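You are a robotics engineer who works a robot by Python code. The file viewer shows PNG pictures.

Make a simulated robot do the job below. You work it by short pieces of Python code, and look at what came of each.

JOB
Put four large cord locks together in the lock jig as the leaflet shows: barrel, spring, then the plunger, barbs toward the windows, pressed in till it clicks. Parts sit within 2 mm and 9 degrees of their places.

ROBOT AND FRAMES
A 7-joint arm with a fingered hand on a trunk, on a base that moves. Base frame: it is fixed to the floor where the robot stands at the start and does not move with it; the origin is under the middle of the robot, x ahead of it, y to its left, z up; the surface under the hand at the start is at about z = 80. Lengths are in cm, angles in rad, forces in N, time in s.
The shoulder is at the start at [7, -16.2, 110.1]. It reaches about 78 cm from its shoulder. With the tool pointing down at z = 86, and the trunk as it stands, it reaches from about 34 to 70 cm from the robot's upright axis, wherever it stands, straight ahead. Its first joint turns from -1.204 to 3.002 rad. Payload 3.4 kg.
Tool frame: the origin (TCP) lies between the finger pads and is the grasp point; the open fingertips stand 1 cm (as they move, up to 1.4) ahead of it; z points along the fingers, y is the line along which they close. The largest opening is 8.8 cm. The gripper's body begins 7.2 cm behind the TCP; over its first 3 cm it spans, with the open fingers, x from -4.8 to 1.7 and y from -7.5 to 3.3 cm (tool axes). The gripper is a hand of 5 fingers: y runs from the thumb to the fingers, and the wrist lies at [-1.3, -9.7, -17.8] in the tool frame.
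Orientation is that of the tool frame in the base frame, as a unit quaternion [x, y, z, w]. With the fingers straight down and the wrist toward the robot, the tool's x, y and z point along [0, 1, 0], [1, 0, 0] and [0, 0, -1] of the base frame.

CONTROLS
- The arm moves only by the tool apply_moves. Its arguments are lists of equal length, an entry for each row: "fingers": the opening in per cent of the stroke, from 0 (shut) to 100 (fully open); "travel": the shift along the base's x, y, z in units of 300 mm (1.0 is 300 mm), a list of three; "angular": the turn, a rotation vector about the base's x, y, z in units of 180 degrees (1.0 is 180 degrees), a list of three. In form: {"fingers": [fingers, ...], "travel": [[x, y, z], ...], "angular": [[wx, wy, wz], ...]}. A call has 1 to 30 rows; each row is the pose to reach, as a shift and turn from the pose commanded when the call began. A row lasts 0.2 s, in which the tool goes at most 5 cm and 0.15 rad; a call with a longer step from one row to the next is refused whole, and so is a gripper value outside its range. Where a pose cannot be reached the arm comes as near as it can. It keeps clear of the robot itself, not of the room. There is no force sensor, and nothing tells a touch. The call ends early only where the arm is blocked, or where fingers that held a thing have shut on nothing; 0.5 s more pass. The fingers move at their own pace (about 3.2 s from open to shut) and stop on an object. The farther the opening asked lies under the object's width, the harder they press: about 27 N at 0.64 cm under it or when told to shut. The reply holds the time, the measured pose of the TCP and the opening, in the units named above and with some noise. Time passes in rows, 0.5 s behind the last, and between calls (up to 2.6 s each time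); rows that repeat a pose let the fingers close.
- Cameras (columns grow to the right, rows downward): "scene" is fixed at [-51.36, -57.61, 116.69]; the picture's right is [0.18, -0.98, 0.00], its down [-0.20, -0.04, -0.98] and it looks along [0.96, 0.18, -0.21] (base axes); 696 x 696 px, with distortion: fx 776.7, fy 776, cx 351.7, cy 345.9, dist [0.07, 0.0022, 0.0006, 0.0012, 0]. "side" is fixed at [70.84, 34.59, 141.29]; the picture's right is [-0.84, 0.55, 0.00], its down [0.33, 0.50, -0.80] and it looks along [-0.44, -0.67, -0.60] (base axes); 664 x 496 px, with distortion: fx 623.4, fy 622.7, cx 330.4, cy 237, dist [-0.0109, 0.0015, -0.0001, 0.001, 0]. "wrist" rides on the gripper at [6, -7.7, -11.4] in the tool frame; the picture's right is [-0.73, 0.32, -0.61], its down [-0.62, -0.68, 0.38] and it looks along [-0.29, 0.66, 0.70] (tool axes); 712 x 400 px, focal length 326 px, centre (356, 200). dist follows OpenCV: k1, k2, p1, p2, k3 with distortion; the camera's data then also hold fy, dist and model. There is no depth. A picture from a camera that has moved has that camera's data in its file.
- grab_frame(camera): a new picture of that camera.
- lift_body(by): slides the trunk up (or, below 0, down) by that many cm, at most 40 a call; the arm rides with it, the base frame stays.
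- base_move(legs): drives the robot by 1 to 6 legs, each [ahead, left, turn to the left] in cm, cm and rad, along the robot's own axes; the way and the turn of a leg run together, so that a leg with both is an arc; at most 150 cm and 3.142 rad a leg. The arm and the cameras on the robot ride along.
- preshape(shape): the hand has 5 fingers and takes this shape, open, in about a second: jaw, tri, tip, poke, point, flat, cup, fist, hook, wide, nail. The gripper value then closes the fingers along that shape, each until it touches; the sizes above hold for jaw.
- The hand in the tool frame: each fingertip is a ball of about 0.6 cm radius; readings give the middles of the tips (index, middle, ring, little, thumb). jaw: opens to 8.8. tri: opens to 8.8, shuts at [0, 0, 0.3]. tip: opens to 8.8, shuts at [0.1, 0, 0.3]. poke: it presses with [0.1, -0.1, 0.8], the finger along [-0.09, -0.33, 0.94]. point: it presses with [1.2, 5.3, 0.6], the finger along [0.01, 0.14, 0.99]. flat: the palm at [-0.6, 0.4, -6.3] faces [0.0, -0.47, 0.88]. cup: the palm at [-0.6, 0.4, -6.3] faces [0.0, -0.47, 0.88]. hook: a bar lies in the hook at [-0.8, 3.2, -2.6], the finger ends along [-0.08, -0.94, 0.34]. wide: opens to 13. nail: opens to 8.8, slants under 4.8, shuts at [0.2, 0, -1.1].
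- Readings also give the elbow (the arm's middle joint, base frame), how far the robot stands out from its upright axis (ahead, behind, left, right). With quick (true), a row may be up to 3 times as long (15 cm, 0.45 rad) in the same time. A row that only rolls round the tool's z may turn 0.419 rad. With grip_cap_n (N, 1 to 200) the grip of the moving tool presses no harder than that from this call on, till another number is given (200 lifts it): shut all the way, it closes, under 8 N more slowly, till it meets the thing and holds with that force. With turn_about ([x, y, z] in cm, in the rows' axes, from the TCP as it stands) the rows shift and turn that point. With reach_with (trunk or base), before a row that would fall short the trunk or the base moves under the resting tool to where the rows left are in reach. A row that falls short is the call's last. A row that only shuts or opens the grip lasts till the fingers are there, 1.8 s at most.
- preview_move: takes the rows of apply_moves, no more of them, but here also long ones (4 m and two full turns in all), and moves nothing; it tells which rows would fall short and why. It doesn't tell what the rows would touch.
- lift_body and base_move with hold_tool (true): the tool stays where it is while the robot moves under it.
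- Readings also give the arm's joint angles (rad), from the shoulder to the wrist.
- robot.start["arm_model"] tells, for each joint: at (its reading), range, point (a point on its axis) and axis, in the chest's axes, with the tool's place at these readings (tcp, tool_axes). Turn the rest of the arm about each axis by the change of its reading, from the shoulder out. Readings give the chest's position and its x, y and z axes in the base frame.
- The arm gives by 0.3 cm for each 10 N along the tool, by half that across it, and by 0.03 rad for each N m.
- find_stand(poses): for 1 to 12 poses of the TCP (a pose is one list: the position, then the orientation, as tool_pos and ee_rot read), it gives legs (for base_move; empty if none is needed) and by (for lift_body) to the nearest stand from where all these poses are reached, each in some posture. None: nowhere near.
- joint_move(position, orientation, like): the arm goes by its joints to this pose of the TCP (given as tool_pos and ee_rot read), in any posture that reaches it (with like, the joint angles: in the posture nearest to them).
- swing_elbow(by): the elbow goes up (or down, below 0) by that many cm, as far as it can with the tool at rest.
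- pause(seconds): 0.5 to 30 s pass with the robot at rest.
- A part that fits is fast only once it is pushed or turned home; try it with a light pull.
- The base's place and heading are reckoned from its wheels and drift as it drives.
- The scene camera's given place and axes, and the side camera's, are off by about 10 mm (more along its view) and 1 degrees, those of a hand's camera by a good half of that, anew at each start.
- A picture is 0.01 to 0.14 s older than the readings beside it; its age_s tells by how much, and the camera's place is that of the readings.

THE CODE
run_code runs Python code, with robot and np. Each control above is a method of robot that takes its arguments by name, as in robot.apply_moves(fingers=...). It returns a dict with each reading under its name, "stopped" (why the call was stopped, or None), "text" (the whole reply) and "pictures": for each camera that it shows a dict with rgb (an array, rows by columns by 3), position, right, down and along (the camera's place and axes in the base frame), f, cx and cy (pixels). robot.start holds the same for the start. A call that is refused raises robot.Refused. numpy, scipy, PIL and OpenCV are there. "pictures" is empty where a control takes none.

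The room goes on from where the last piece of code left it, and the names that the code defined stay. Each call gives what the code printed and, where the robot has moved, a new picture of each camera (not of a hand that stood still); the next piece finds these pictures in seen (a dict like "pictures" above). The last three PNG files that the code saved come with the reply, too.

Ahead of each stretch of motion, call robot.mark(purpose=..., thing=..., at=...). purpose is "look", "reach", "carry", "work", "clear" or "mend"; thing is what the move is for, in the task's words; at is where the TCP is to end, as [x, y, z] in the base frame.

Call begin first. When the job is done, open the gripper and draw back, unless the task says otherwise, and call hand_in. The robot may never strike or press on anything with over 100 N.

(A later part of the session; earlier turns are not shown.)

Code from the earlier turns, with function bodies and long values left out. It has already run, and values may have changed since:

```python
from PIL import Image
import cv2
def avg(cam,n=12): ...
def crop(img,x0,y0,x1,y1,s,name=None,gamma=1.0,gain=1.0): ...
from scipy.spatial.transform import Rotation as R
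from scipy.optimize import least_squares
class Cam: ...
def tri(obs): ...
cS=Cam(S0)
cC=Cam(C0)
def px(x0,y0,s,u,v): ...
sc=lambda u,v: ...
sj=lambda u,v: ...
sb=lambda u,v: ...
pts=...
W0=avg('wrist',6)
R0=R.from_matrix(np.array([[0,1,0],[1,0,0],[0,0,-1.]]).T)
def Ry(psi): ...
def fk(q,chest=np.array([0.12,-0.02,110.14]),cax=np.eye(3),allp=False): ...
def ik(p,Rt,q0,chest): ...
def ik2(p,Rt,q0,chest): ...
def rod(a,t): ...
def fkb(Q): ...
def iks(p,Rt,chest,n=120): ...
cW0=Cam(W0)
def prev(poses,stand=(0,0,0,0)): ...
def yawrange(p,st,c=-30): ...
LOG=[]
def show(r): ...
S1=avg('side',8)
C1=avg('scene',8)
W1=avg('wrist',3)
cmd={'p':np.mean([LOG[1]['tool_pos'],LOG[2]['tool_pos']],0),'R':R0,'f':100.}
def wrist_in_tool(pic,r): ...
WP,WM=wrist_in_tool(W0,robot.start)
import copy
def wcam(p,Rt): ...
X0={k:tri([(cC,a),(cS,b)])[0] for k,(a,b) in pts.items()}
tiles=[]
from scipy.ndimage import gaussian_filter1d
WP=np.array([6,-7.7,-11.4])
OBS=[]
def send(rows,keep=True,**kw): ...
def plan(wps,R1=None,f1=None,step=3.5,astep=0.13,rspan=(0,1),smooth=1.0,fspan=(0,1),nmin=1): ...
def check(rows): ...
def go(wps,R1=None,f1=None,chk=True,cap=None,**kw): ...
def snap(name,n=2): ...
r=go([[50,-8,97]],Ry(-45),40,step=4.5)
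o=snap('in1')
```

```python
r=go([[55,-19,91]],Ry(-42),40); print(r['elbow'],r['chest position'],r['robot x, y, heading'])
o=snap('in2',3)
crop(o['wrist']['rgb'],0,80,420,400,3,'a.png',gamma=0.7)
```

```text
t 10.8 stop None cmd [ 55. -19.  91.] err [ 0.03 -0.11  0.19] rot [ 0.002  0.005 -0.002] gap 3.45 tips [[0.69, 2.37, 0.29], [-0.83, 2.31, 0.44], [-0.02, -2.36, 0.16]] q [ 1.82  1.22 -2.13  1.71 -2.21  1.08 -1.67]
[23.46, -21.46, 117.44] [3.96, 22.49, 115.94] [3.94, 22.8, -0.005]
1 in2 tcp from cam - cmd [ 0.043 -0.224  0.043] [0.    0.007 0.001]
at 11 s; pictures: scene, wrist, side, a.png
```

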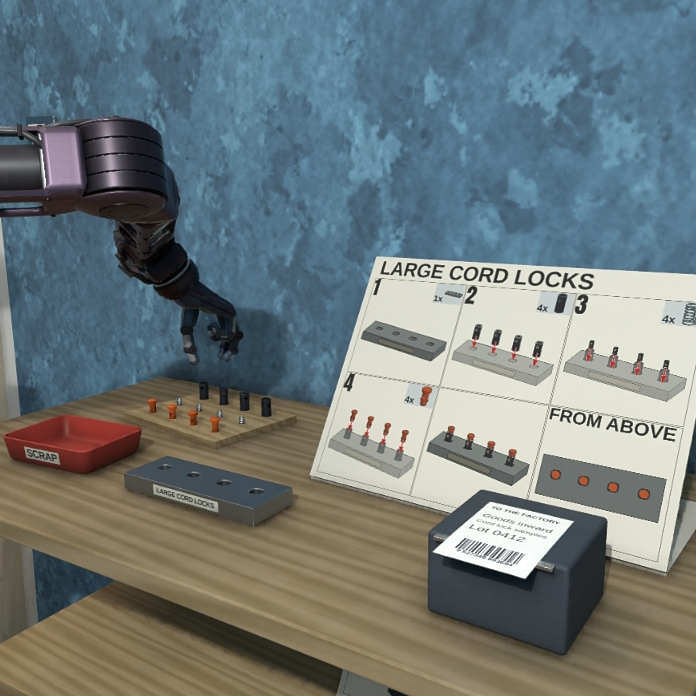

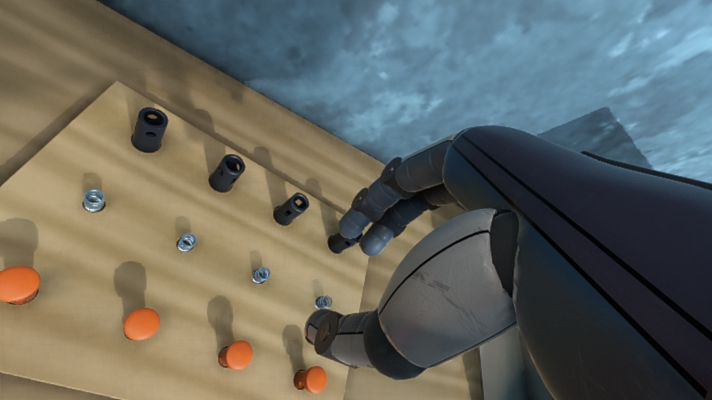

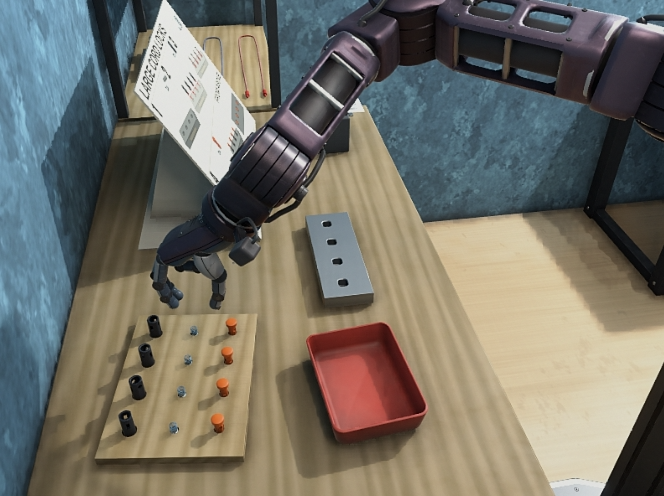

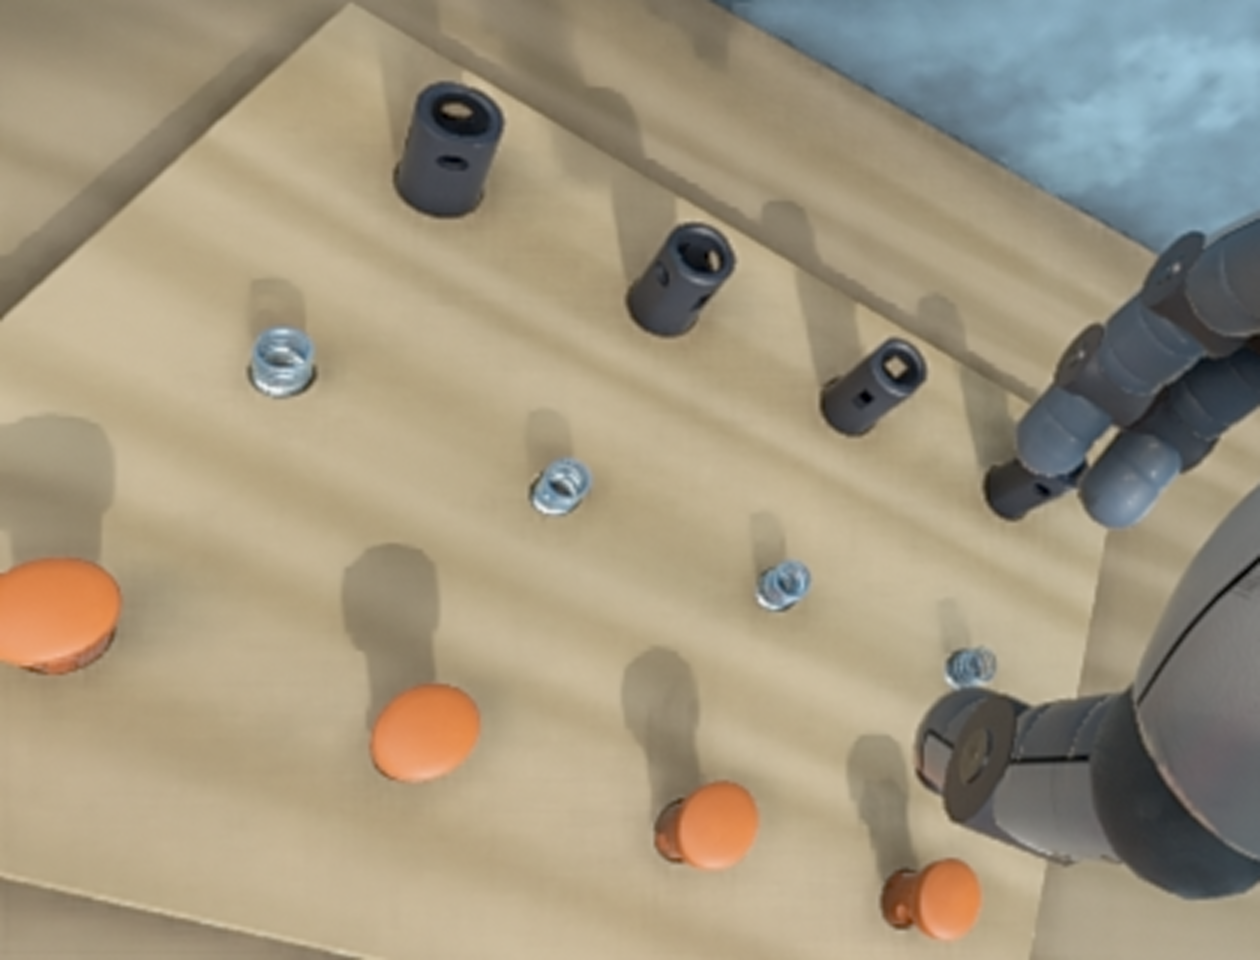

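```python
from scipy.ndimage import map_coordinates
PAR={};PRI={}
def addp(n,v,sig): PAR[n]=np.array(v,float).reshape(-1); PRI[n]=(PAR[n].copy(),np.ones(len(PAR[n]))*np.array(sig,float))
addp('side',np.zeros(6),[1,1,1,.015,.015,.015]); addp('scene',np.zeros(6),[1.5,1,1,.015,.015,.015]); addp('wrist',np.zeros(6),[.6,.6,.6,.009,.009,.009])
def regobs(i):
    o=OBS[i]; o['p0']=0.4*o['pt']+0.4*np.array(o['r']['tool_pos'])+0.2*(o['cmd']['p']+CO)
    o['M0']=R.concatenate([R.from_matrix(o['Mt']),R.from_quat(o['r']['ee_rot'])]).mean().as_matrix()
    addp(f'o{i}',np.zeros(6),[.04,.04,.04,.001,.001,.001])
CO=np.array([.05,-.1,.08])
for i in range(len(OBS)): regobs(i)
def tool(P,i):
    o=OBS[i]; d=P[f'o{i}']; return o['p0']+d[:3],R.from_rotvec(d[3:]).as_matrix()@o['M0']
def wcam2(P,p,M):
    w=P['wrist']; o=copy.copy(cW0); o.pos=p+M@(WP+w[:3]); o.M=WM@R.from_rotvec(w[3:]).as_matrix().T@M.T; return o
def getcam(P,c_,i=None):
    if c_=='side': return cS.moved(P['side'][:3],P['side'][3:])
    if c_=='scene': return cC.moved(P['scene'][:3],P['scene'][3:])
    return wcam2(P,*tool(P,i))
def solve(resf,names,loss='linear',cov=False,nfev=15):
    sz=[len(PAR[n]) for n in names]; ix=np.r_[0,np.cumsum(sz)]
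    m0=np.concatenate([PRI[n][0] for n in names]); sg=np.concatenate([PRI[n][1] for n in names])
    def un(z):
        x=m0+z*sg; P=dict(PAR); P.update({n:x[ix[k]:ix[k+1]] for k,n in enumerate(names)}); return P
    z0=(np.concatenate([PAR[n] for n in names])-m0)/sg
    s_=least_squares(lambda z:np.r_[resf(un(z)),z],z0,max_nfev=nfev,diff_step=None,method='trf',x_scale='jac')
    PAR.update(un(s_.x))
    sd=np.sqrt(np.diag(np.linalg.inv(s_.jac.T@s_.jac)))*sg
    return {n:sd[ix[k]:ix[k+1]] for k,n in enumerate(names)}
w2=lambda u,v:px(0,80,3,u,v)
PO=[(k,'scene',None,a) for k,(a,b) in pts.items() if k[0]!='S']+[(k,'side',None,b) for k,(a,b) in pts.items() if k[0]!='S']
PO+=[('bD','side',None,sb(27,981))]
PO+=[(k,'wrist',1,w2(*v)) for k,v in dict(B1=(460,110),B2=(702,253),B3=(900,366),P2=(426,732),P3=(719,824),P4=(949,898),bD=(351,3)).items()]
PO+=[(k,'wrist',0,np.array(v,float)) for k,v in dict(B1=(262,126),B2=(305,153),B3=(344,176),P1=(221,216),P2=(276,241),P3=(322,262),P4=(364,280),bA=(152,241),bD=(230,104)).items()]
X0['bD']=np.array([70,-11,82.5])
for k,X in X0.items(): addp('x'+k,X[:2],5)
addp('zs',[83,82,84,85],3); zi={'j':0,'h':0,'b':1,'P':2,'B':3}
def rf(P):
    cams={(c_,i):getcam(P,c_,i) for c_,i in {(a[1],a[2]) for a in PO}}
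    return np.concatenate([(cams[c_,i].proj(np.r_[P['x'+k],P['zs'][zi[k[0]]]])-uv)/0.5 for k,c_,i,uv in PO])
nm=['side','scene','wrist','o0','o1','zs']+['x'+k for k in X0 if k[0]!='S']
sd=solve(rf,nm)
for n in nm: print(n,PAR[n],sd[n])
print(np.std(rf(PAR))*.5)
```

```text
side [-0.669 -0.276 -0.445  0.012 -0.004  0.01 ] [0.567 0.501 0.573 0.005 0.005 0.005]
scene [ 0.013  0.087 -0.013  0.005  0.002 -0.015] [0.817 0.703 0.595 0.003 0.004 0.005]
wrist [ 0.209 -0.035 -0.187 -0.015 -0.006  0.   ] [0.43  0.432 0.455 0.004 0.005 0.004]
o0 [ 0.    -0.003  0.018 -0.    -0.    -0.   ] [0.037 0.038 0.038 0.001 0.001 0.001]
o1 [-0.     0.004 -0.018 -0.     0.     0.   ] [0.037 0.038 0.038 0.001 0.001 0.001]
zs [82.908 81.908 83.891 84.658] [0.47  0.481 0.475 0.48 ]
xjA [ 30.625 -16.14 ] [0.502 0.434]
xjB [ 22.948 -34.253] [0.55  0.462]
xjC [ 29.205 -36.938] [0.534 0.459]
xjD [ 36.966 -18.836] [0.484 0.428]
xh1 [ 33.146 -20.107] [0.497 0.433]
xh2 [ 31.271 -24.457] [0.508 0.439]
xh3 [ 29.418 -28.827] [0.521 0.446]
xh4 [ 27.542 -33.231] [0.533 0.455]
xbA [56.9   -3.385] [0.439 0.416]
xbB [ 45.726 -21.983] [0.469 0.427]
xbC [ 59.216 -30.195] [0.465 0.443]
xP1 [57.719 -7.853] [0.439 0.418]
xP2 [ 55.138 -12.03 ] [0.441 0.419]
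xP3 [ 52.585 -16.247] [0.446 0.421]
xP4 [ 49.994 -20.509] [0.453 0.425]
xB1 [ 66.234 -12.969] [0.442 0.422]
xB2 [ 63.615 -17.192] [0.442 0.424]
xB3 [ 61.06  -21.444] [0.445 0.428]
xB4 [ 58.474 -25.62 ] [0.456 0.435]
xbD [ 70.479 -11.651] [0.446 0.423]
0.24424497687559713
at 11 s; pictures: none, as the robot has not moved
```

```python
def sphere_contour(c_,rad,cam,n=48):
    v=c_-cam.pos; D=np.linalg.norm(v); v=v/D; a=np.cross(cam.M[1],v); a/=np.linalg.norm(a); b=np.cross(v,a)
    t=np.linspace(0,2*np.pi,n,endpoint=False)
    return c_-v*rad*rad/D+rad*np.sqrt(1-(rad/D)**2)*(np.cos(t)[:,None]*a+np.sin(t)[:,None]*b)
def view(img,ctr,hw,s,curves=(),dots=(),gamma=0.65,hh=None):
    hh=hh or hw; x0=int(round(ctr[0]))-hw; y0=int(round(ctr[1]))-hh; pad=300
    im=cv2.copyMakeBorder(img,pad,pad,pad,pad,cv2.BORDER_CONSTANT)
    a=crop(im,x0+pad,y0+pad,x0+2*hw+pad,y0+2*hh+pad,s,gamma=gamma).copy()
    f=lambda u:((np.asarray(u)-[x0,y0]+.5)*s-.5)
    for cu in curves:
        col=(0,255,0)
        if isinstance(cu,tuple): cu,col=cu
        cv2.polylines(a,[np.round(f(cu)*16).astype(np.int32)],True,col,1,cv2.LINE_AA,4)
    for d in dots: cv2.circle(a,tuple(int(v) for v in np.round(f(d)*16)),20,(255,255,0),-1,cv2.LINE_AA,4)
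    return a
def tips_w(P,i):
    p,M=tool(P,i); return p+np.array(OBS[i]['r']['fingertips'])[[0,1,4]]@M.T
T=[]
for c_,hw,s_ in (('wrist',80,5),('side',40,10),('scene',25,16)):
    cam=getcam(PAR,c_,1); tp=tips_w(PAR,1)
    T.append(view(OBS[1][c_]['rgb'],cam.proj(tp[0]/4+tp[1]/4+tp[2]/2),hw,s_,[cam.proj(sphere_contour(t,.6,cam)) for t in tp]))
Image.fromarray(T[0]).save('a.png');Image.fromarray(np.vstack([T[1][100:600],T[2][100:600]])).save('b.png')
```

```text
at 11 s; pictures: a.png, b.png
```

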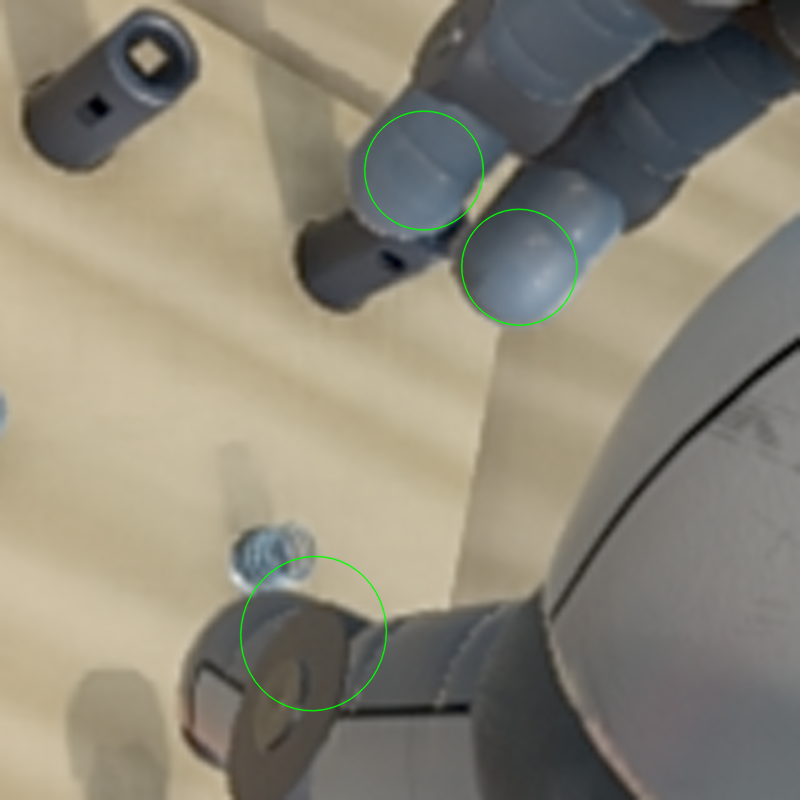

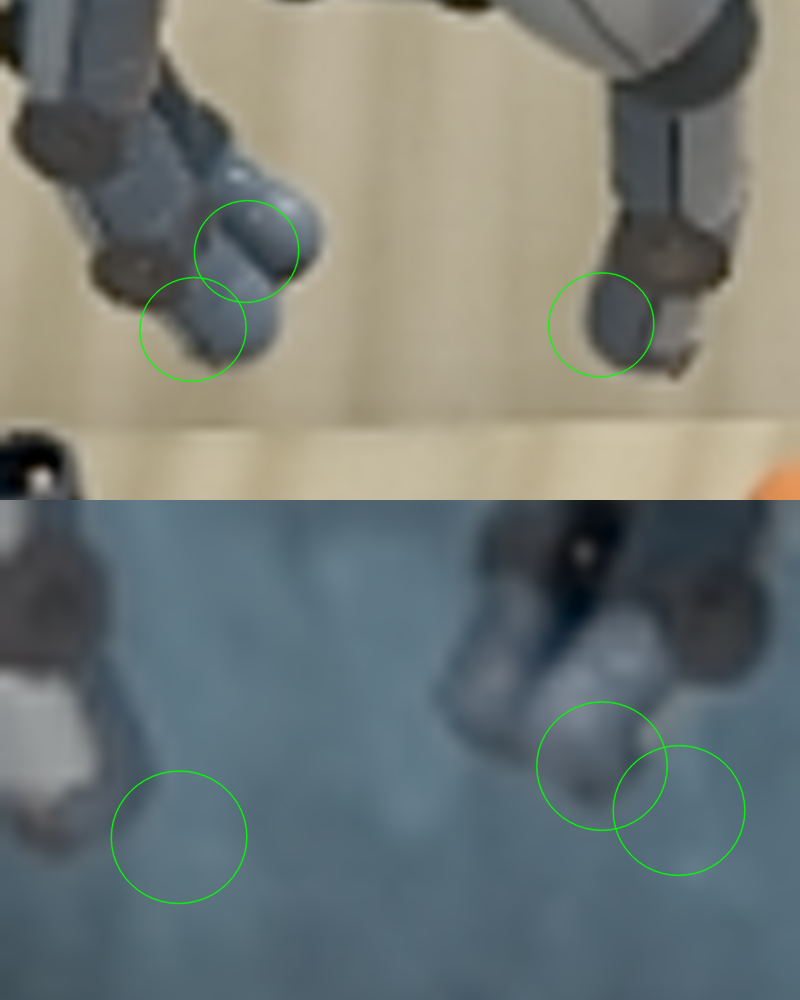

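```python
TO=[]
for c_,hw,s_,L in (('wrist',80,5,[(415,175),(516,268),(270,680)]),('side',40,10,[(225,415),(270,332),(645,418)]),('scene',25,16,[(502,292),(590,340),(72,375)])):
    cam=getcam(PAR,c_,1); tp=tips_w(PAR,1); ctr=cam.proj(tp[0]/4+tp[1]/4+tp[2]/2)
    for j,uv in enumerate(L): TO.append((j,c_,1,px(int(round(ctr[0]))-hw,int(round(ctr[1]))-hw,s_,*uv)))
def rt(P): return np.concatenate([(getcam(P,c_,i).proj(tips_w(P,i)[j])-uv)/(1.0 if c_=='wrist' else .5) for j,c_,i,uv in TO])
sd=solve(lambda P:np.r_[rf(P),rt(P)],nm)
for n in nm[:6]+['xh1','xh4','xB1','xB4','xP4']: print(n,PAR[n],sd[n])
print(np.std(rf(PAR))*.5, rt(PAR).reshape(-1,2))
T=[]
for i in (0,1):
  for c_,hw,s_ in (('side',40,7),('scene',28,10)):
    cam=getcam(PAR,c_,i); tp=tips_w(PAR,i)
    T.append(view(OBS[i][c_]['rgb'],cam.proj(tp[0]/4+tp[1]/4+tp[2]/2),hw,s_,[cam.proj(sphere_contour(t,.6,cam)) for t in tp])[80:400])
Image.fromarray(np.vstack([np.hstack(T[:2]),np.hstack(T[2:])])).save('b.png')
```

```text
side [-0.706 -1.195 -1.457  0.01  -0.004  0.013] [0.391 0.282 0.348 0.004 0.005 0.004]
scene [ 0.672 -0.739 -0.458  0.005  0.005 -0.014] [0.556 0.536 0.434 0.003 0.004 0.005]
wrist [-0.319  0.757  0.522 -0.011 -0.005 -0.003] [0.074 0.062 0.083 0.004 0.004 0.004]
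o0 [ 0.012 -0.023  0.031 -0.    -0.    -0.   ] [0.036 0.037 0.037 0.001 0.001 0.001]
o1 [-0.012  0.027 -0.027 -0.     0.     0.   ] [0.036 0.037 0.037 0.001 0.001 0.001]
zs [82.273 81.234 83.211 83.959] [0.098 0.08  0.072 0.075]
xh1 [ 33.485 -20.894] [0.159 0.134]
xh4 [ 27.938 -33.987] [0.214 0.177]
xB1 [ 66.378 -13.756] [0.084 0.075]
xB4 [ 58.674 -26.387] [0.094 0.097]
xP4 [ 50.219 -21.314] [0.065 0.071]
0.2491748796450076 [[-1.351 -0.798]
 [-1.032  1.401]
 [ 2.176 -0.637]
 [-0.008  0.45 ]
 [ 1.856  1.271]
 [-0.995 -0.981]
 [ 0.558  0.457]
 [-0.904 -0.01 ]
 [ 0.737 -1.086]]
at 11 s; pictures: b.png
```

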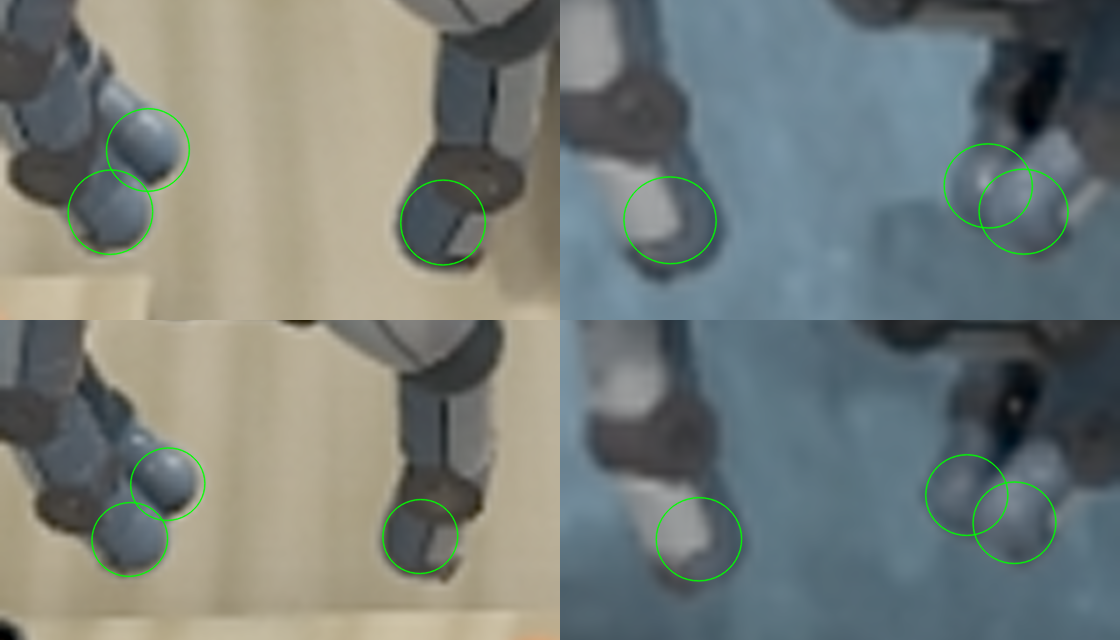

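```python
addp('foc',[0,0,0],0.008)
_wc=wcam2
def wcam2(P,p,M):
    w=P['wrist']; o=copy.copy(cW0); o.pos=p+M@(WP+w[:3]); o.M=WM@R.from_rotvec(w[3:]).as_matrix().T@M.T
    o.K=cW0.K.copy(); o.K[0,0]*=1+P['foc'][2]; o.K[1,1]*=1+P['foc'][2]; return o
def getcam(P,c_,i=None):
    if c_=='wrist': return wcam2(P,*tool(P,i))
    b,k=(cS,0) if c_=='side' else (cC,1)
    o=b.moved(P[c_][:3],P[c_][3:]); o.K=b.K.copy(); o.K[0,0]*=1+P['foc'][k]; o.K[1,1]*=1+P['foc'][k]; return o
def frame_of(tilt): return R.from_rotvec([-tilt[1],tilt[0],0]).as_matrix()   # axis (up) = (tx,ty,1)
def cyl_pts(top,F,rad,L,th,h): return top+np.stack([rad*np.cos(th),rad*np.sin(th),-h*L],-1)@F.T
def cyl_contour(top,F,rad,L,cam,parts='tsb',hr=(0,1),ds=1.0):
    c=F.T@(cam.pos-top); a0=np.arctan2(c[1],c[0]); da=np.arccos(min(1,rad/np.hypot(c[0],c[1])))
    sc_=cam.K[0,0]/((top-cam.pos)@cam.M[2]); th=[];h=[];dth=[];dh=[]
    na=max(6,int(np.pi*rad*sc_*0.85/ds))
    if 't' in parts: t=np.linspace(a0+da,a0+2*np.pi-da,na); th+=list(t);h+=[0]*na;dth+=[1]*na;dh+=[0]*na
    if 'n' in parts: t=np.linspace(a0-da,a0+da,na); th+=list(t);h+=[0]*na;dth+=[1]*na;dh+=[0]*na
    if 'b' in parts: t=np.linspace(a0-da,a0+da,na); th+=list(t);h+=[1]*na;dth+=[1]*na;dh+=[0]*na
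    if 's' in parts:
        ln=np.linalg.norm(np.diff(cam.proj(np.array([top,top-F[:,2]*L])),axis=0))*(hr[1]-hr[0]); ns=max(2,int(ln/ds))
        for sg in (-1,1): th+=[a0+sg*da]*ns; h+=list(np.linspace(*hr,ns)); dth+=[0]*ns; dh+=[1]*ns
    th,h,dth,dh=map(lambda a:np.array(a,float),(th,h,dth,dh))
    u=cam.proj(cyl_pts(top,F,rad,L,th,h)); t=cam.proj(cyl_pts(top,F,rad,L,th+1e-3*dth,h+1e-3*dh))-u
    n=np.stack([t[:,1],-t[:,0]],1); n/=np.linalg.norm(n,axis=1)[:,None]
    n*=np.sign(np.sum(n*(u-cam.proj(cyl_pts(top,F,0,L,th,h))),1))[:,None]
    return th,h,u,n
FEAT={'dark':lambda a:-(0.5*a[...,0]+0.45*a[...,1]+0.05*a[...,2]),'orange':lambda a:a[...,0]-1.25*a[...,1],'blue':lambda a:a[...,2]-0.7*a[...,0]}
def find_edges(g,u,n,w=2.5,minc=15):
    s_=np.arange(-w-2.5,w+2.51,0.125); q=u[:,None]+n[:,None]*s_[None,:,None]
    pr=map_coordinates(g,[q[...,1],q[...,0]],order=1,mode='nearest'); gr=-gaussian_filter1d(pr,4,axis=1,order=1)
    off=np.full(len(u),np.nan); con=np.zeros(len(u))
    for k in range(len(u)):
        j=20+np.argmax(gr[k,20:-20]*np.exp(-0.5*(s_[20:-20]/w)**2))
        if j<=21 or j>=len(s_)-22: continue
        a=pr[k,j-16:j-9].mean(); b=pr[k,j+10:j+17].mean()
        if a-b<minc: continue
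        m=(a+b)/2; seg=pr[k,j-10:j+11]-m; z=np.where((seg[:-1]>=0)&(seg[1:]<0))[0]
        if len(z)!=1: continue
        z=z[0]; off[k]=s_[j-10+z]+0.125*seg[z]/(seg[z]-seg[z+1]); con[k]=a-b
    H_,W_=g.shape; off[(u[:,0]<4)|(u[:,1]<4)|(u[:,0]>W_-5)|(u[:,1]>H_-5)]=np.nan
    return off,con
addp('dimB',[0.65,83.96],[.1,.5]); addp('dimP',[0.68,83.21,0.35,0.46],[.1,.5,.1,.1]); addp('bias',np.zeros(6),0.3)
for k in range(1,5): addp(f'tB{k}',[0,0],0.015); addp(f'tP{k}',[0,0],0.015)
def geo(P,name):
    if name[0]=='B': return np.r_[P['x'+name],P['zs'][3]],frame_of(P['t'+name]),P['dimB'][0],P['zs'][3]-P['zs'][1]
    if name[0]=='P': return np.r_[P['x'+name],P['zs'][2]-.04],frame_of(P['t'+name]),P['dimP'][0],P['dimP'][2]
def img_of(c_,i): return ({'side':S1,'scene':C1}[c_] if i is None else OBS[i][c_])['rgb']
ED={}
def measure(name,c_,i,w=2.5):
    cam=getcam(PAR,c_,i); g=geo(PAR,name)
    th,h,u,n=cyl_contour(*g,cam,'ts',(0.03,0.7) if name[0]=='B' else (0,1))
    off,con=find_edges(FEAT['dark' if name[0]=='B' else 'orange'](img_of(c_,i)),u,n,w)
    ok=np.isfinite(off); ED[name,c_,i]=dict(th=th[ok],h=h[ok],n=n[ok],q=(u+n*off[:,None])[ok])
CI={'side':0,'scene':1,'wrist':2}
def rob(r,c=1.5): return np.sign(r)*c*np.sqrt(np.log1p((r/c)**2))
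def re_(P,keys=None,raw=False):
    keys=keys or list(ED); cams={k:getcam(P,*k) for k in {k[1:] for k in keys}}; G={k:geo(P,k) for k in {k[0] for k in keys}}; out=[]
    for k in keys:
        e=ED[k]; d=np.sum((cams[k[1:]].proj(cyl_pts(*G[k[0]],e['th'],e['h']))-e['q'])*e['n'],1)+P['bias'][CI[k[1]]+(0 if k[0][0]=='B' else 3)]
        out.append(d if raw else rob(d/0.3)*0.6)
    return out if raw else np.concatenate(out)
VIS=[(f'{a}{k}',c_,None) for a in 'BP' for k in range(1,5) for c_ in ('side','scene')]+[(n,'wrist',i) for i in (0,1) for n in ('B1','B2','B3','P1','P2','P3','P4')]
PO=[a for a in PO if a[0][0] not in 'BP']
nm=['side','scene','wrist','foc','o0','o1','zs','dimB','dimP','bias']+['x'+k for k in X0 if k[0]!='S']+[f't{a}{k}' for a in 'BP' for k in range(1,5)]
for it in range(2):
    for v in VIS: measure(*v)
    sd=solve(lambda P:np.r_[rf(P),rt(P),re_(P)],nm,nfev=8)
for n in nm: print(n,PAR[n],sd[n])
print(np.round([np.std(d) for d in re_(PAR,raw=True)],2))
def tile(name,c_,i,size=220):
    cam=getcam(PAR,c_,i); g=geo(PAR,name); t=np.linspace(0,2*np.pi,40); ctr=cam.proj(g[0]-g[1][:,2]*(g[3]/2 if name[0]=='B' else .6))
    hw={'side':14,'scene':12,'wrist':26}[c_]
    a=view(img_of(c_,i),ctr,hw,8,[cam.proj(cyl_pts(*g,t,t*0+h)) for h in (0,1)],ED[name,c_,i]['q'] if (name,c_,i) in ED else ())
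    return cv2.resize(a,(size,size))
Image.fromarray(np.vstack([np.hstack([tile(n,c_,i) for n in ('B1','B2','B3','P2','P4')]) for c_,i in (('side',None),('scene',None),('wrist',0),('wrist',1))])).save('a.png')
```

```text
side [-0.446 -0.83  -0.851  0.013 -0.004  0.012] [0.308 0.367 0.391 0.003 0.004 0.004]
scene [-0.062 -0.58  -0.275  0.004  0.005 -0.017] [0.761 0.491 0.348 0.002 0.003 0.004]
wrist [-0.381  0.797  0.41  -0.006  0.002 -0.004] [0.057 0.068 0.061 0.003 0.002 0.003]
foc [0.003 0.    0.003] [0.006 0.007 0.005]
o0 [ 0.011 -0.031  0.017 -0.    -0.    -0.   ] [0.035 0.036 0.035 0.001 0.001 0.001]
o1 [-0.011  0.035 -0.015  0.     0.     0.   ] [0.035 0.036 0.035 0.001 0.001 0.001]
zs [82.228 81.182 83.248 83.903] [0.084 0.077 0.065 0.068]
dimB [ 0.742 83.96 ] [0.009 0.5  ]
dimP [ 0.714 83.21   0.35   0.46 ] [0.009 0.5   0.1   0.1  ]
bias [-0.265 -0.241 -0.45  -0.306 -0.256 -0.186] [0.088 0.075 0.119 0.107 0.109 0.144]
xjA [ 30.789 -16.872] [0.165 0.12 ]
xjB [ 23.159 -34.988] [0.226 0.168]
xjC [ 29.407 -37.697] [0.2   0.157]
xjD [ 37.133 -19.582] [0.135 0.103]
xh1 [ 33.318 -20.847] [0.155 0.115]
xh2 [ 31.452 -25.197] [0.17  0.126]
xh3 [ 29.61  -29.569] [0.186 0.138]
xh4 [ 27.743 -33.976] [0.202 0.152]
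xbA [57.088 -4.129] [0.069 0.079]
xbB [ 45.895 -22.759] [0.104 0.089]
xbC [ 59.406 -30.999] [0.101 0.11 ]
xP1 [57.926 -8.574] [0.054 0.062]
xP2 [ 55.36  -12.802] [0.047 0.053]
xP3 [ 52.794 -17.029] [0.049 0.051]
xP4 [ 50.229 -21.264] [0.06  0.058]
xB1 [ 66.419 -13.725] [0.075 0.071]
xB2 [ 63.856 -17.963] [0.064 0.065]
xB3 [ 61.3   -22.203] [0.06  0.065]
xB4 [ 58.71  -26.419] [0.066 0.074]
xbD [ 70.685 -12.344] [0.103 0.091]
tB1 [ 0.004 -0.   ] [0.011 0.007]
tB2 [0.001 0.001] [0.009 0.009]
tB3 [0.006 0.001] [0.009 0.012]
tB4 [ 0.001 -0.   ] [0.012 0.013]
tP1 [-0.001 -0.004] [0.014 0.014]
tP2 [ 0.001 -0.001] [0.014 0.014]
tP3 [-0.002  0.002] [0.014 0.014]
tP4 [-0.002  0.004] [0.014 0.014]
[0.32 0.14 0.15 0.21 0.29 0.11 0.14 0.16 0.12 0.2  0.12 0.16 0.13 0.19 0.11 0.23 0.14 0.42 0.32 0.06 0.06 0.13 0.11 0.16 0.19 0.4  0.07 0.07 0.1
 0.12]
at 11 s; pictures: a.png
```

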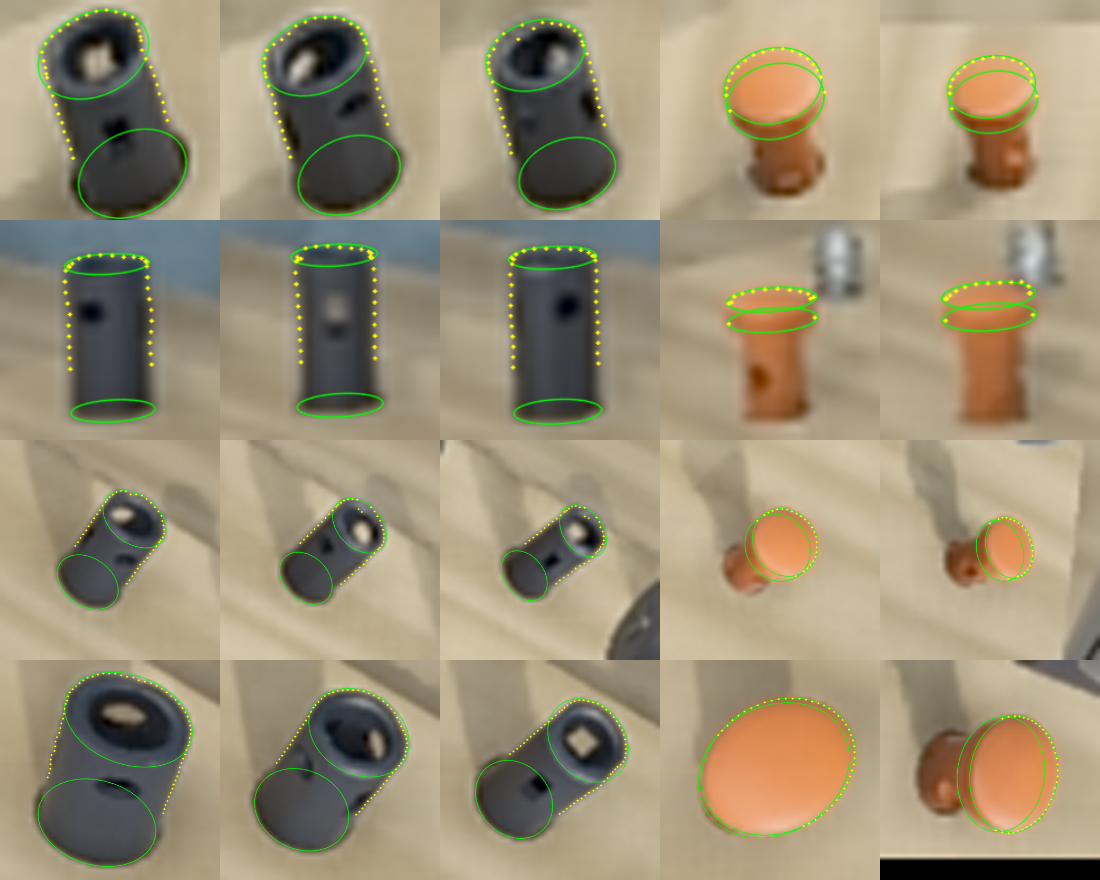

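```python
def samp(img,uv): return cv2.remap(img.astype(np.float32),uv[...,0].astype(np.float32),uv[...,1].astype(np.float32),cv2.INTER_CUBIC)
def unwrap(img,cam,top,F,rad,d0,d1,ppd=2.0,gain=None,label='',half=80,ppc=130):
    c=F.T@(cam.pos-top); a0=np.degrees(np.arctan2(c[1],c[0]))
    th=np.round(a0)+np.arange(-half,half,1/ppd); d=np.arange(d0,d1,1/ppc); TH,D=np.meshgrid(np.radians(th),d)
    a=samp(img,cam.proj(cyl_pts(top,F,rad,1,TH,D))); raw=a.copy()
    g=gain or 130/np.median(a.max(2)); a=np.clip(a*g,0,255).astype(np.uint8)
    a=np.vstack([a,np.zeros((22,a.shape[1],3),np.uint8)])
    for k,t in enumerate(th):
        if abs(t%10)<1e-6:
            cv2.line(a,(k,a.shape[0]-22-(14 if t%30==0 else 7)),(k,a.shape[0]-20),(255,255,0),1)
            if t%30==0: cv2.putText(a,str(int(t%180)),(k-10,a.shape[0]-5),0,0.4,(255,255,0))
    cv2.putText(a,label,(3,12),0,0.45,(0,255,0)); a[:,-2:]=0
    return a,raw,th,d
rows=[]
for n in ('B1','B2','B3','B4'):
    g=geo(PAR,n)
    rows.append(np.hstack([unwrap(img_of(c_,i),getcam(PAR,c_,i),g[0],g[1],0.725,0,1.7,label=f'{n} {c_} {i}')[0] for c_,i in (('side',None),('scene',None),('wrist',0),('wrist',1))]))
Image.fromarray(np.vstack(rows)).save('a.png')
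def topview(img,cam,ctr,half,ppc,ang=0):
    g=np.arange(-half,half,1/ppc)+0.5/ppc; A,B=np.meshgrid(g,-g); ca,sa=np.cos(np.radians(ang)),np.sin(np.radians(ang))
    X=np.stack([ctr[0]+ca*A-sa*B,ctr[1]+sa*A+ca*B,ctr[2]+0*A],-1); return samp(img,cam.proj(X))
tv=[topview(img_of('wrist',1),getcam(PAR,'wrist',1),geo(PAR,n)[0],1.2,120) for n in ('B1','B2','B3')]+[topview(img_of('side',None),getcam(PAR,'side'),np.r_[PAR['xh1'],PAR['zs'][0]],1.2,120)]
Image.fromarray((255*(np.clip(np.hstack(tv),0,255)/255)**.6).astype(np.uint8)).save('b.png')
```

```text
at 11 s; pictures: a.png, b.png
```

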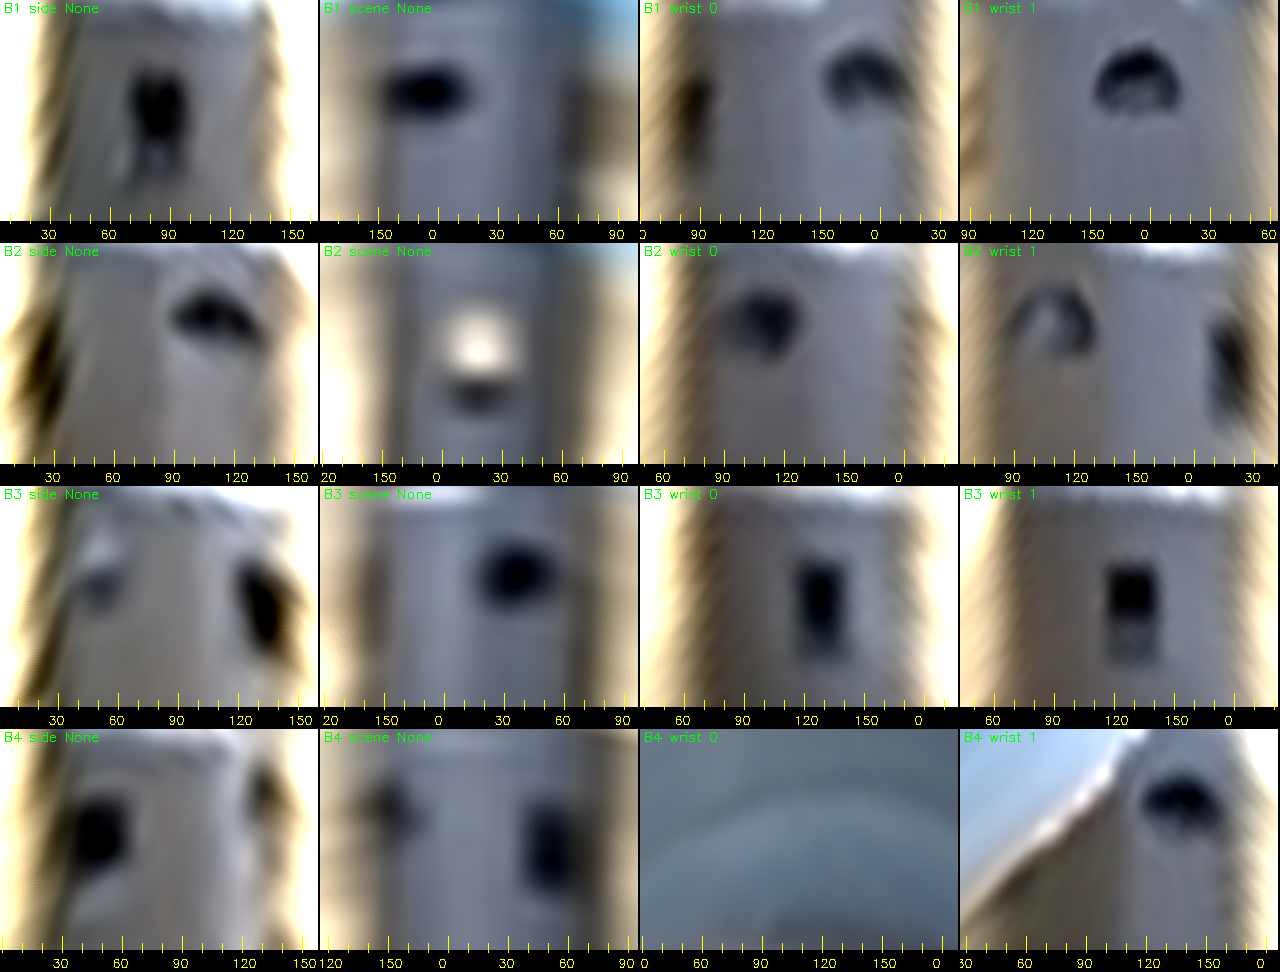

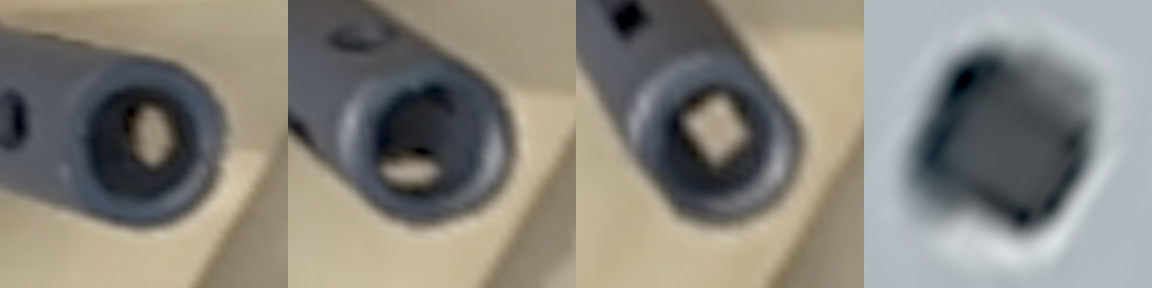

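```python
yawB={'B1':84,'B2':20,'B3':128,'B4':48}
CO=np.array([.05,-.12,.08])
tgt=np.r_[PAR['xB4'],86.2]
robot.mark(purpose='reach',thing='barrel',at=[*map(float,PAR['xB4']),83.55])
r=go([tgt-CO+[-.3,.6,1.2],tgt-CO],Ry(-42),33,smooth=0.7)
o=snap('B4hover',2); i=len(OBS)-1; regobs(i)
VIS+=[(n,'wrist',i) for n in ('B2','B3','B4')]
nm+=[f'o{i}']
for it in range(2):
    for v in VIS: measure(*v,w=3.5 if it==0 else 2)
    sd=solve(lambda P:np.r_[rf(P),rt(P),re_(P)],nm,nfev=6)
for n in ['wrist','foc','o0','o1','o2','zs','dimB','xB4']: print(n,PAR[n],sd[n])
p,M=tool(PAR,i); print('B4 top in tool',M.T@(geo(PAR,'B4')[0]-p))
cam=getcam(PAR,'wrist',i); tp=tips_w(PAR,i); t=np.linspace(0,2*np.pi,40); g=geo(PAR,'B4')
Image.fromarray(view(o['wrist']['rgb'],(335,275),75,6,[cam.proj(sphere_contour(a,.6,cam)) for a in tp]+[cam.proj(cyl_pts(*g,t,t*0+h)) for h in (0,1)])).save('a.png')
```

```text
t 12.5 stop None cmd [ 58.66  -26.299  86.12 ] err [ 0.04  -0.141 -0.09 ] rot [-0.001  0.002  0.001] gap 2.95 tips [[0.68, 2.06, 0.2], [-0.8, 2.13, 0.33], [-0.02, -2.08, 0.2]] q [ 1.63  1.11 -2.13  1.25 -2.08  0.76 -1.88]
2 B4hover tcp from cam - cmd [ 0.057 -0.23  -0.048] [-0.002  0.003  0.001]
wrist [-0.341  0.79   0.365 -0.005  0.002 -0.002] [0.047 0.055 0.051 0.002 0.002 0.003]
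foc [ 0.002 -0.002  0.001] [0.006 0.006 0.004]
o0 [ 0.011 -0.023  0.021 -0.    -0.    -0.   ] [0.035 0.036 0.035 0.001 0.001 0.001]
o1 [-0.011 -0.011 -0.028 -0.     0.     0.   ] [0.025 0.025 0.026 0.001 0.001 0.001]
o2 [-0.001  0.038  0.009  0.    -0.    -0.   ] [0.033 0.033 0.033 0.001 0.001 0.001]
zs [82.156 81.107 83.183 83.846] [0.077 0.064 0.054 0.053]
dimB [ 0.744 83.96 ] [0.005 0.5  ]
xB4 [ 58.73  -26.527] [0.039 0.051]
B4 top in tool [-0.05   0.08   2.243]
at 13 s; pictures: scene, wrist, side, a.png
```

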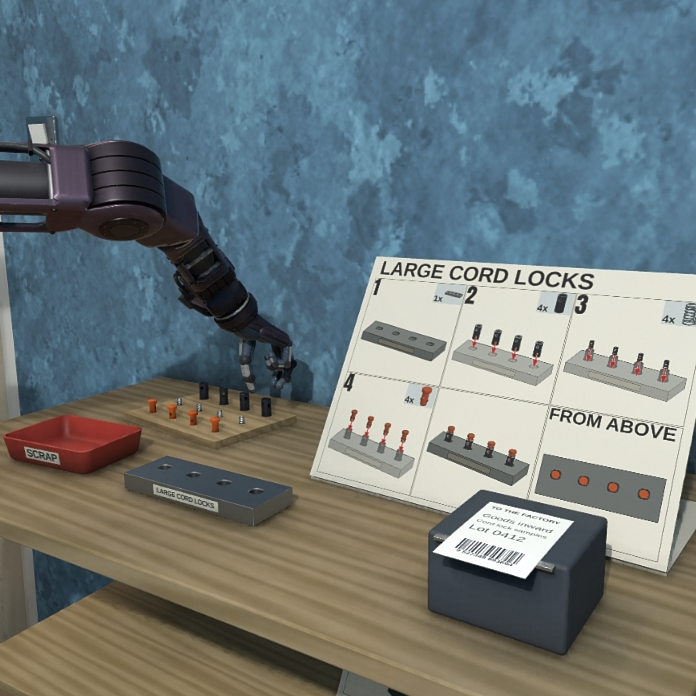

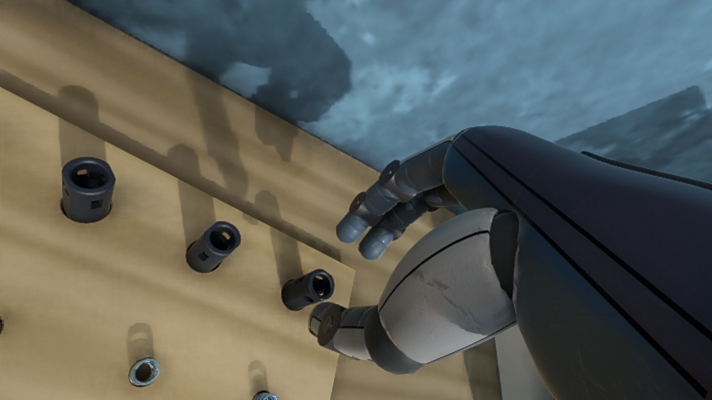

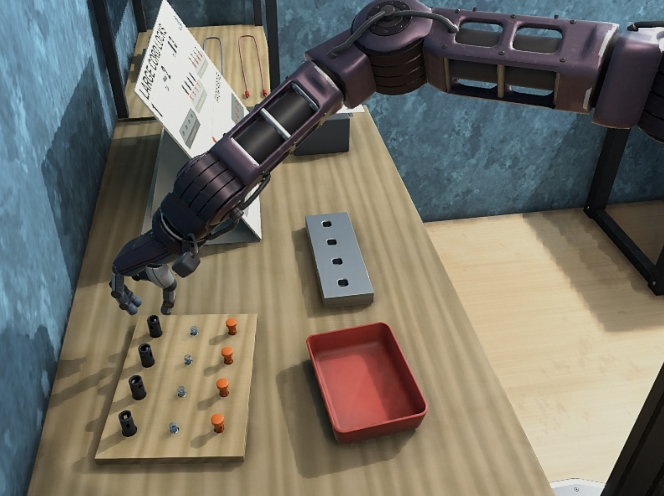

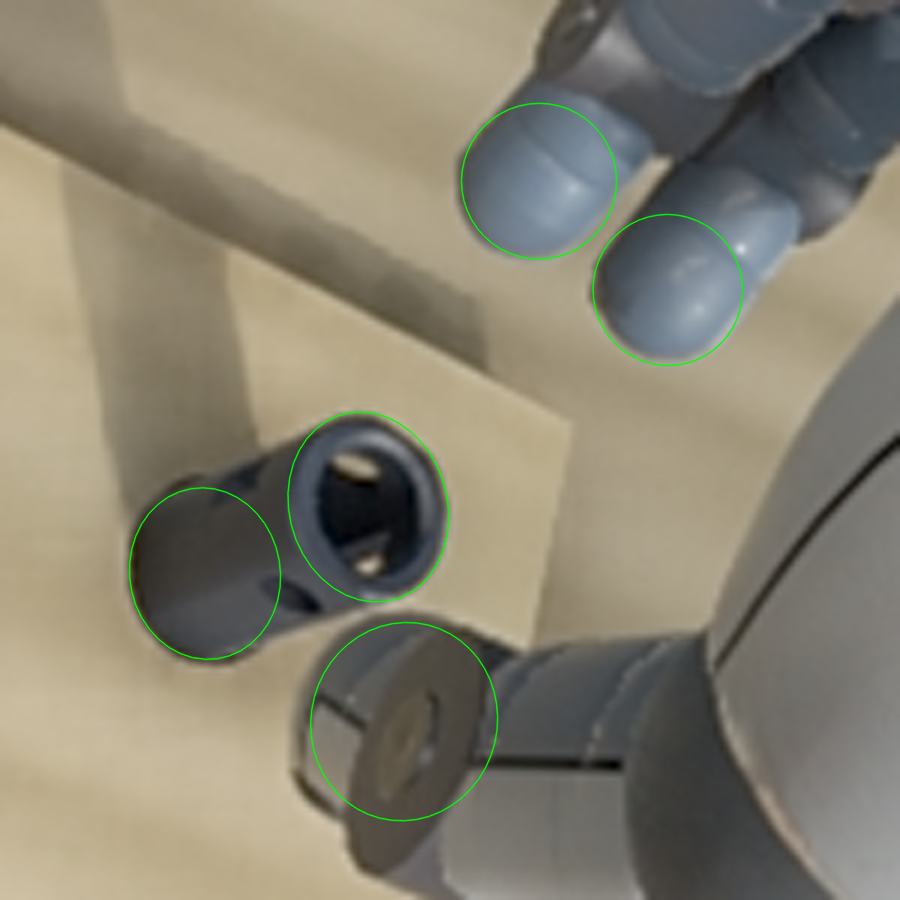

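```python
p1=cmd['p']+[0,0,-2.64]
rows=plan([p1],None,28,step=1.2)+[(p1,cmd['R'],0)]
r=send(rows,grip_cap_n=10)
o=snap('B4grip',2); i=len(OBS)-1; regobs(i)
def three(i,X,name='a.png',cur=None,hw=(60,25,22),sz=440):
    T=[]
    for c_,h_ in zip(('wrist','side','scene'),hw):
        cam=getcam(PAR,c_,i); cv_=[(cam.proj(a[0]),a[1]) if isinstance(a,tuple) else cam.proj(a) for a in cur] if cur else []
        T.append(cv2.resize(view(OBS[i][c_]['rgb'],cam.proj(X),h_,int(np.ceil(sz/2/h_)),cv_),(sz,sz),interpolation=cv2.INTER_AREA))
    a=np.hstack(T)
    if name: Image.fromarray(a).save(name)
    return a
three(i,tool(PAR,i)[0]-[0,0,.5]);
```

```text
t 15.2 stop None cmd [ 58.66  -26.299  83.48 ] err [ 0.    -0.021 -0.09 ] rot [0.    0.    0.001] gap 1.06 tips [[0.81, 0.88, 0.26], [-0.76, 0.98, 0.34], [0.02, -0.99, 0.17]] q [ 1.56  1.08 -2.13  1.21 -2.1   0.7  -1.83]
3 B4grip tcp from cam - cmd [ 0.022 -0.132 -0.041] [-0.002 -0.001  0.   ]
at 15 s; pictures: scene, wrist, side, a.png
```

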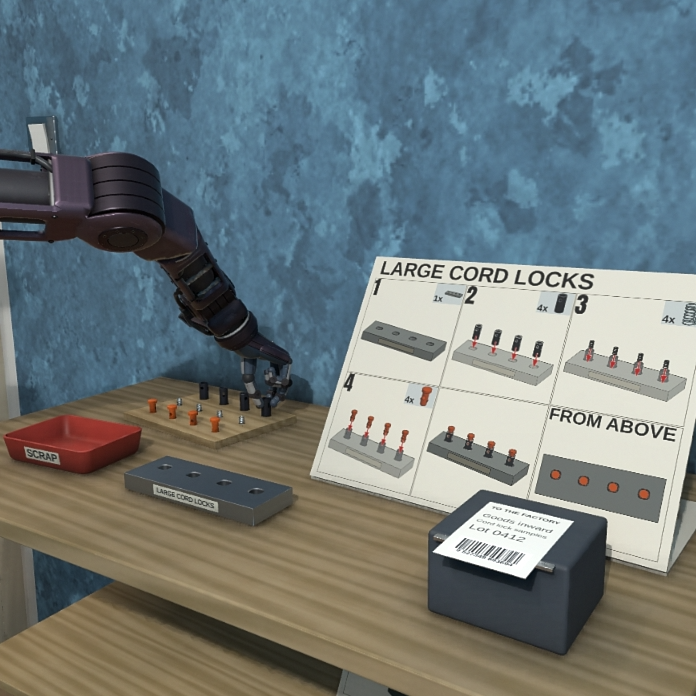

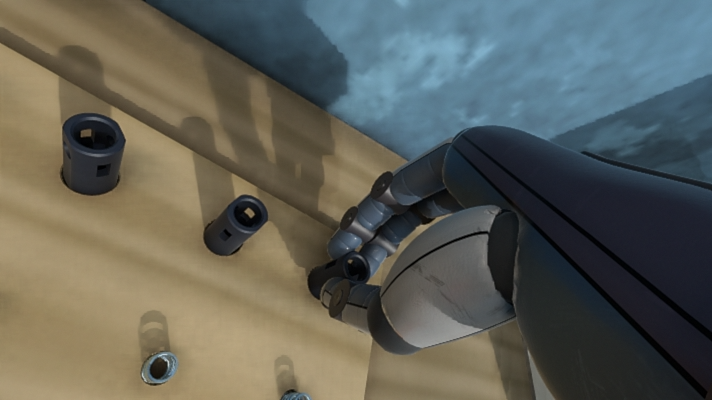

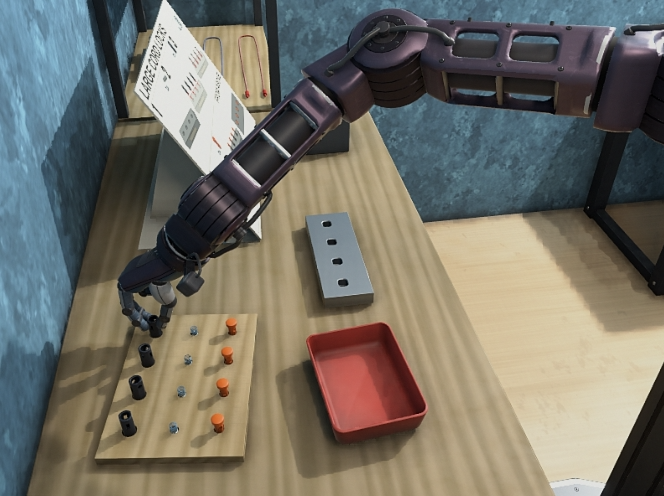

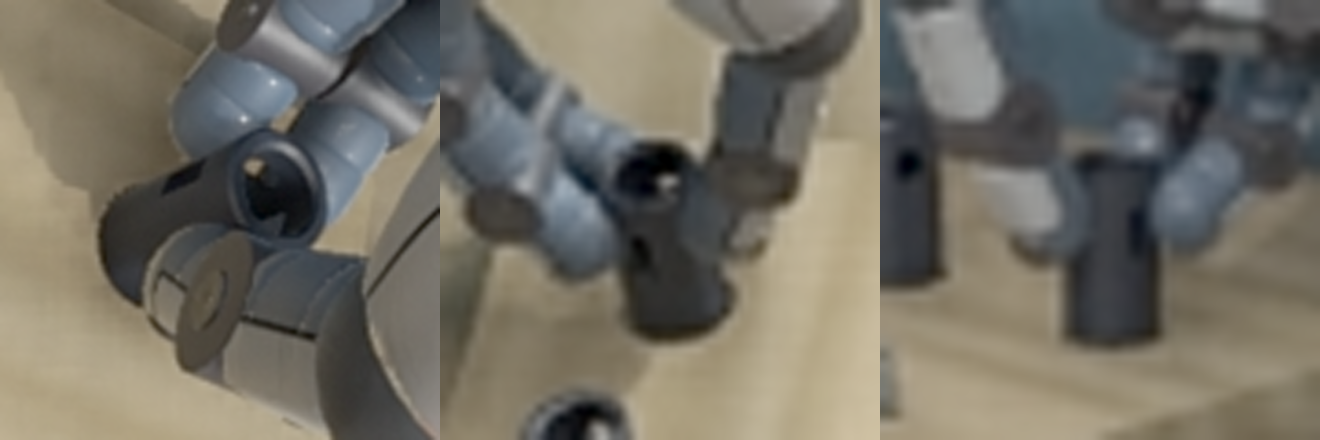

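```python
h=PAR['xh4']
robot.mark(purpose='carry',thing='barrel',at=[*map(float,h),84.0])
p=cmd['p']
rows=plan([p+[0,0,4.6],[43,-27.5,89],np.r_[h+[2,1.2],88.6],np.r_[h,87.2]-CO],Ry(-23),0,rspan=(.12,.92),smooth=1.2)
print(len(rows)); check(rows); r=send(rows)
o=snap('B4 over h4',3); i=len(OBS)-1; regobs(i)
three(i,tool(PAR,i)[0]-[0,0,2.5],hw=(70,32,36));
```

```text
14
t 18.6 stop None cmd [ 27.492 -33.961  87.12 ] err [-0.082 -0.089 -0.11 ] rot [-0.004  0.002 -0.   ] gap 1.02 tips [[0.81, 0.88, 0.26], [-0.76, 0.98, 0.34], [0.02, -0.99, 0.17]] q [ 1.6   2.15 -1.98  1.81 -1.78  0.56 -3.  ]
4 B4 over h4 tcp from cam - cmd [-0.213 -0.048 -0.142] [-0.003  0.004 -0.002]
at 19 s; pictures: scene, wrist, side, a.png
```

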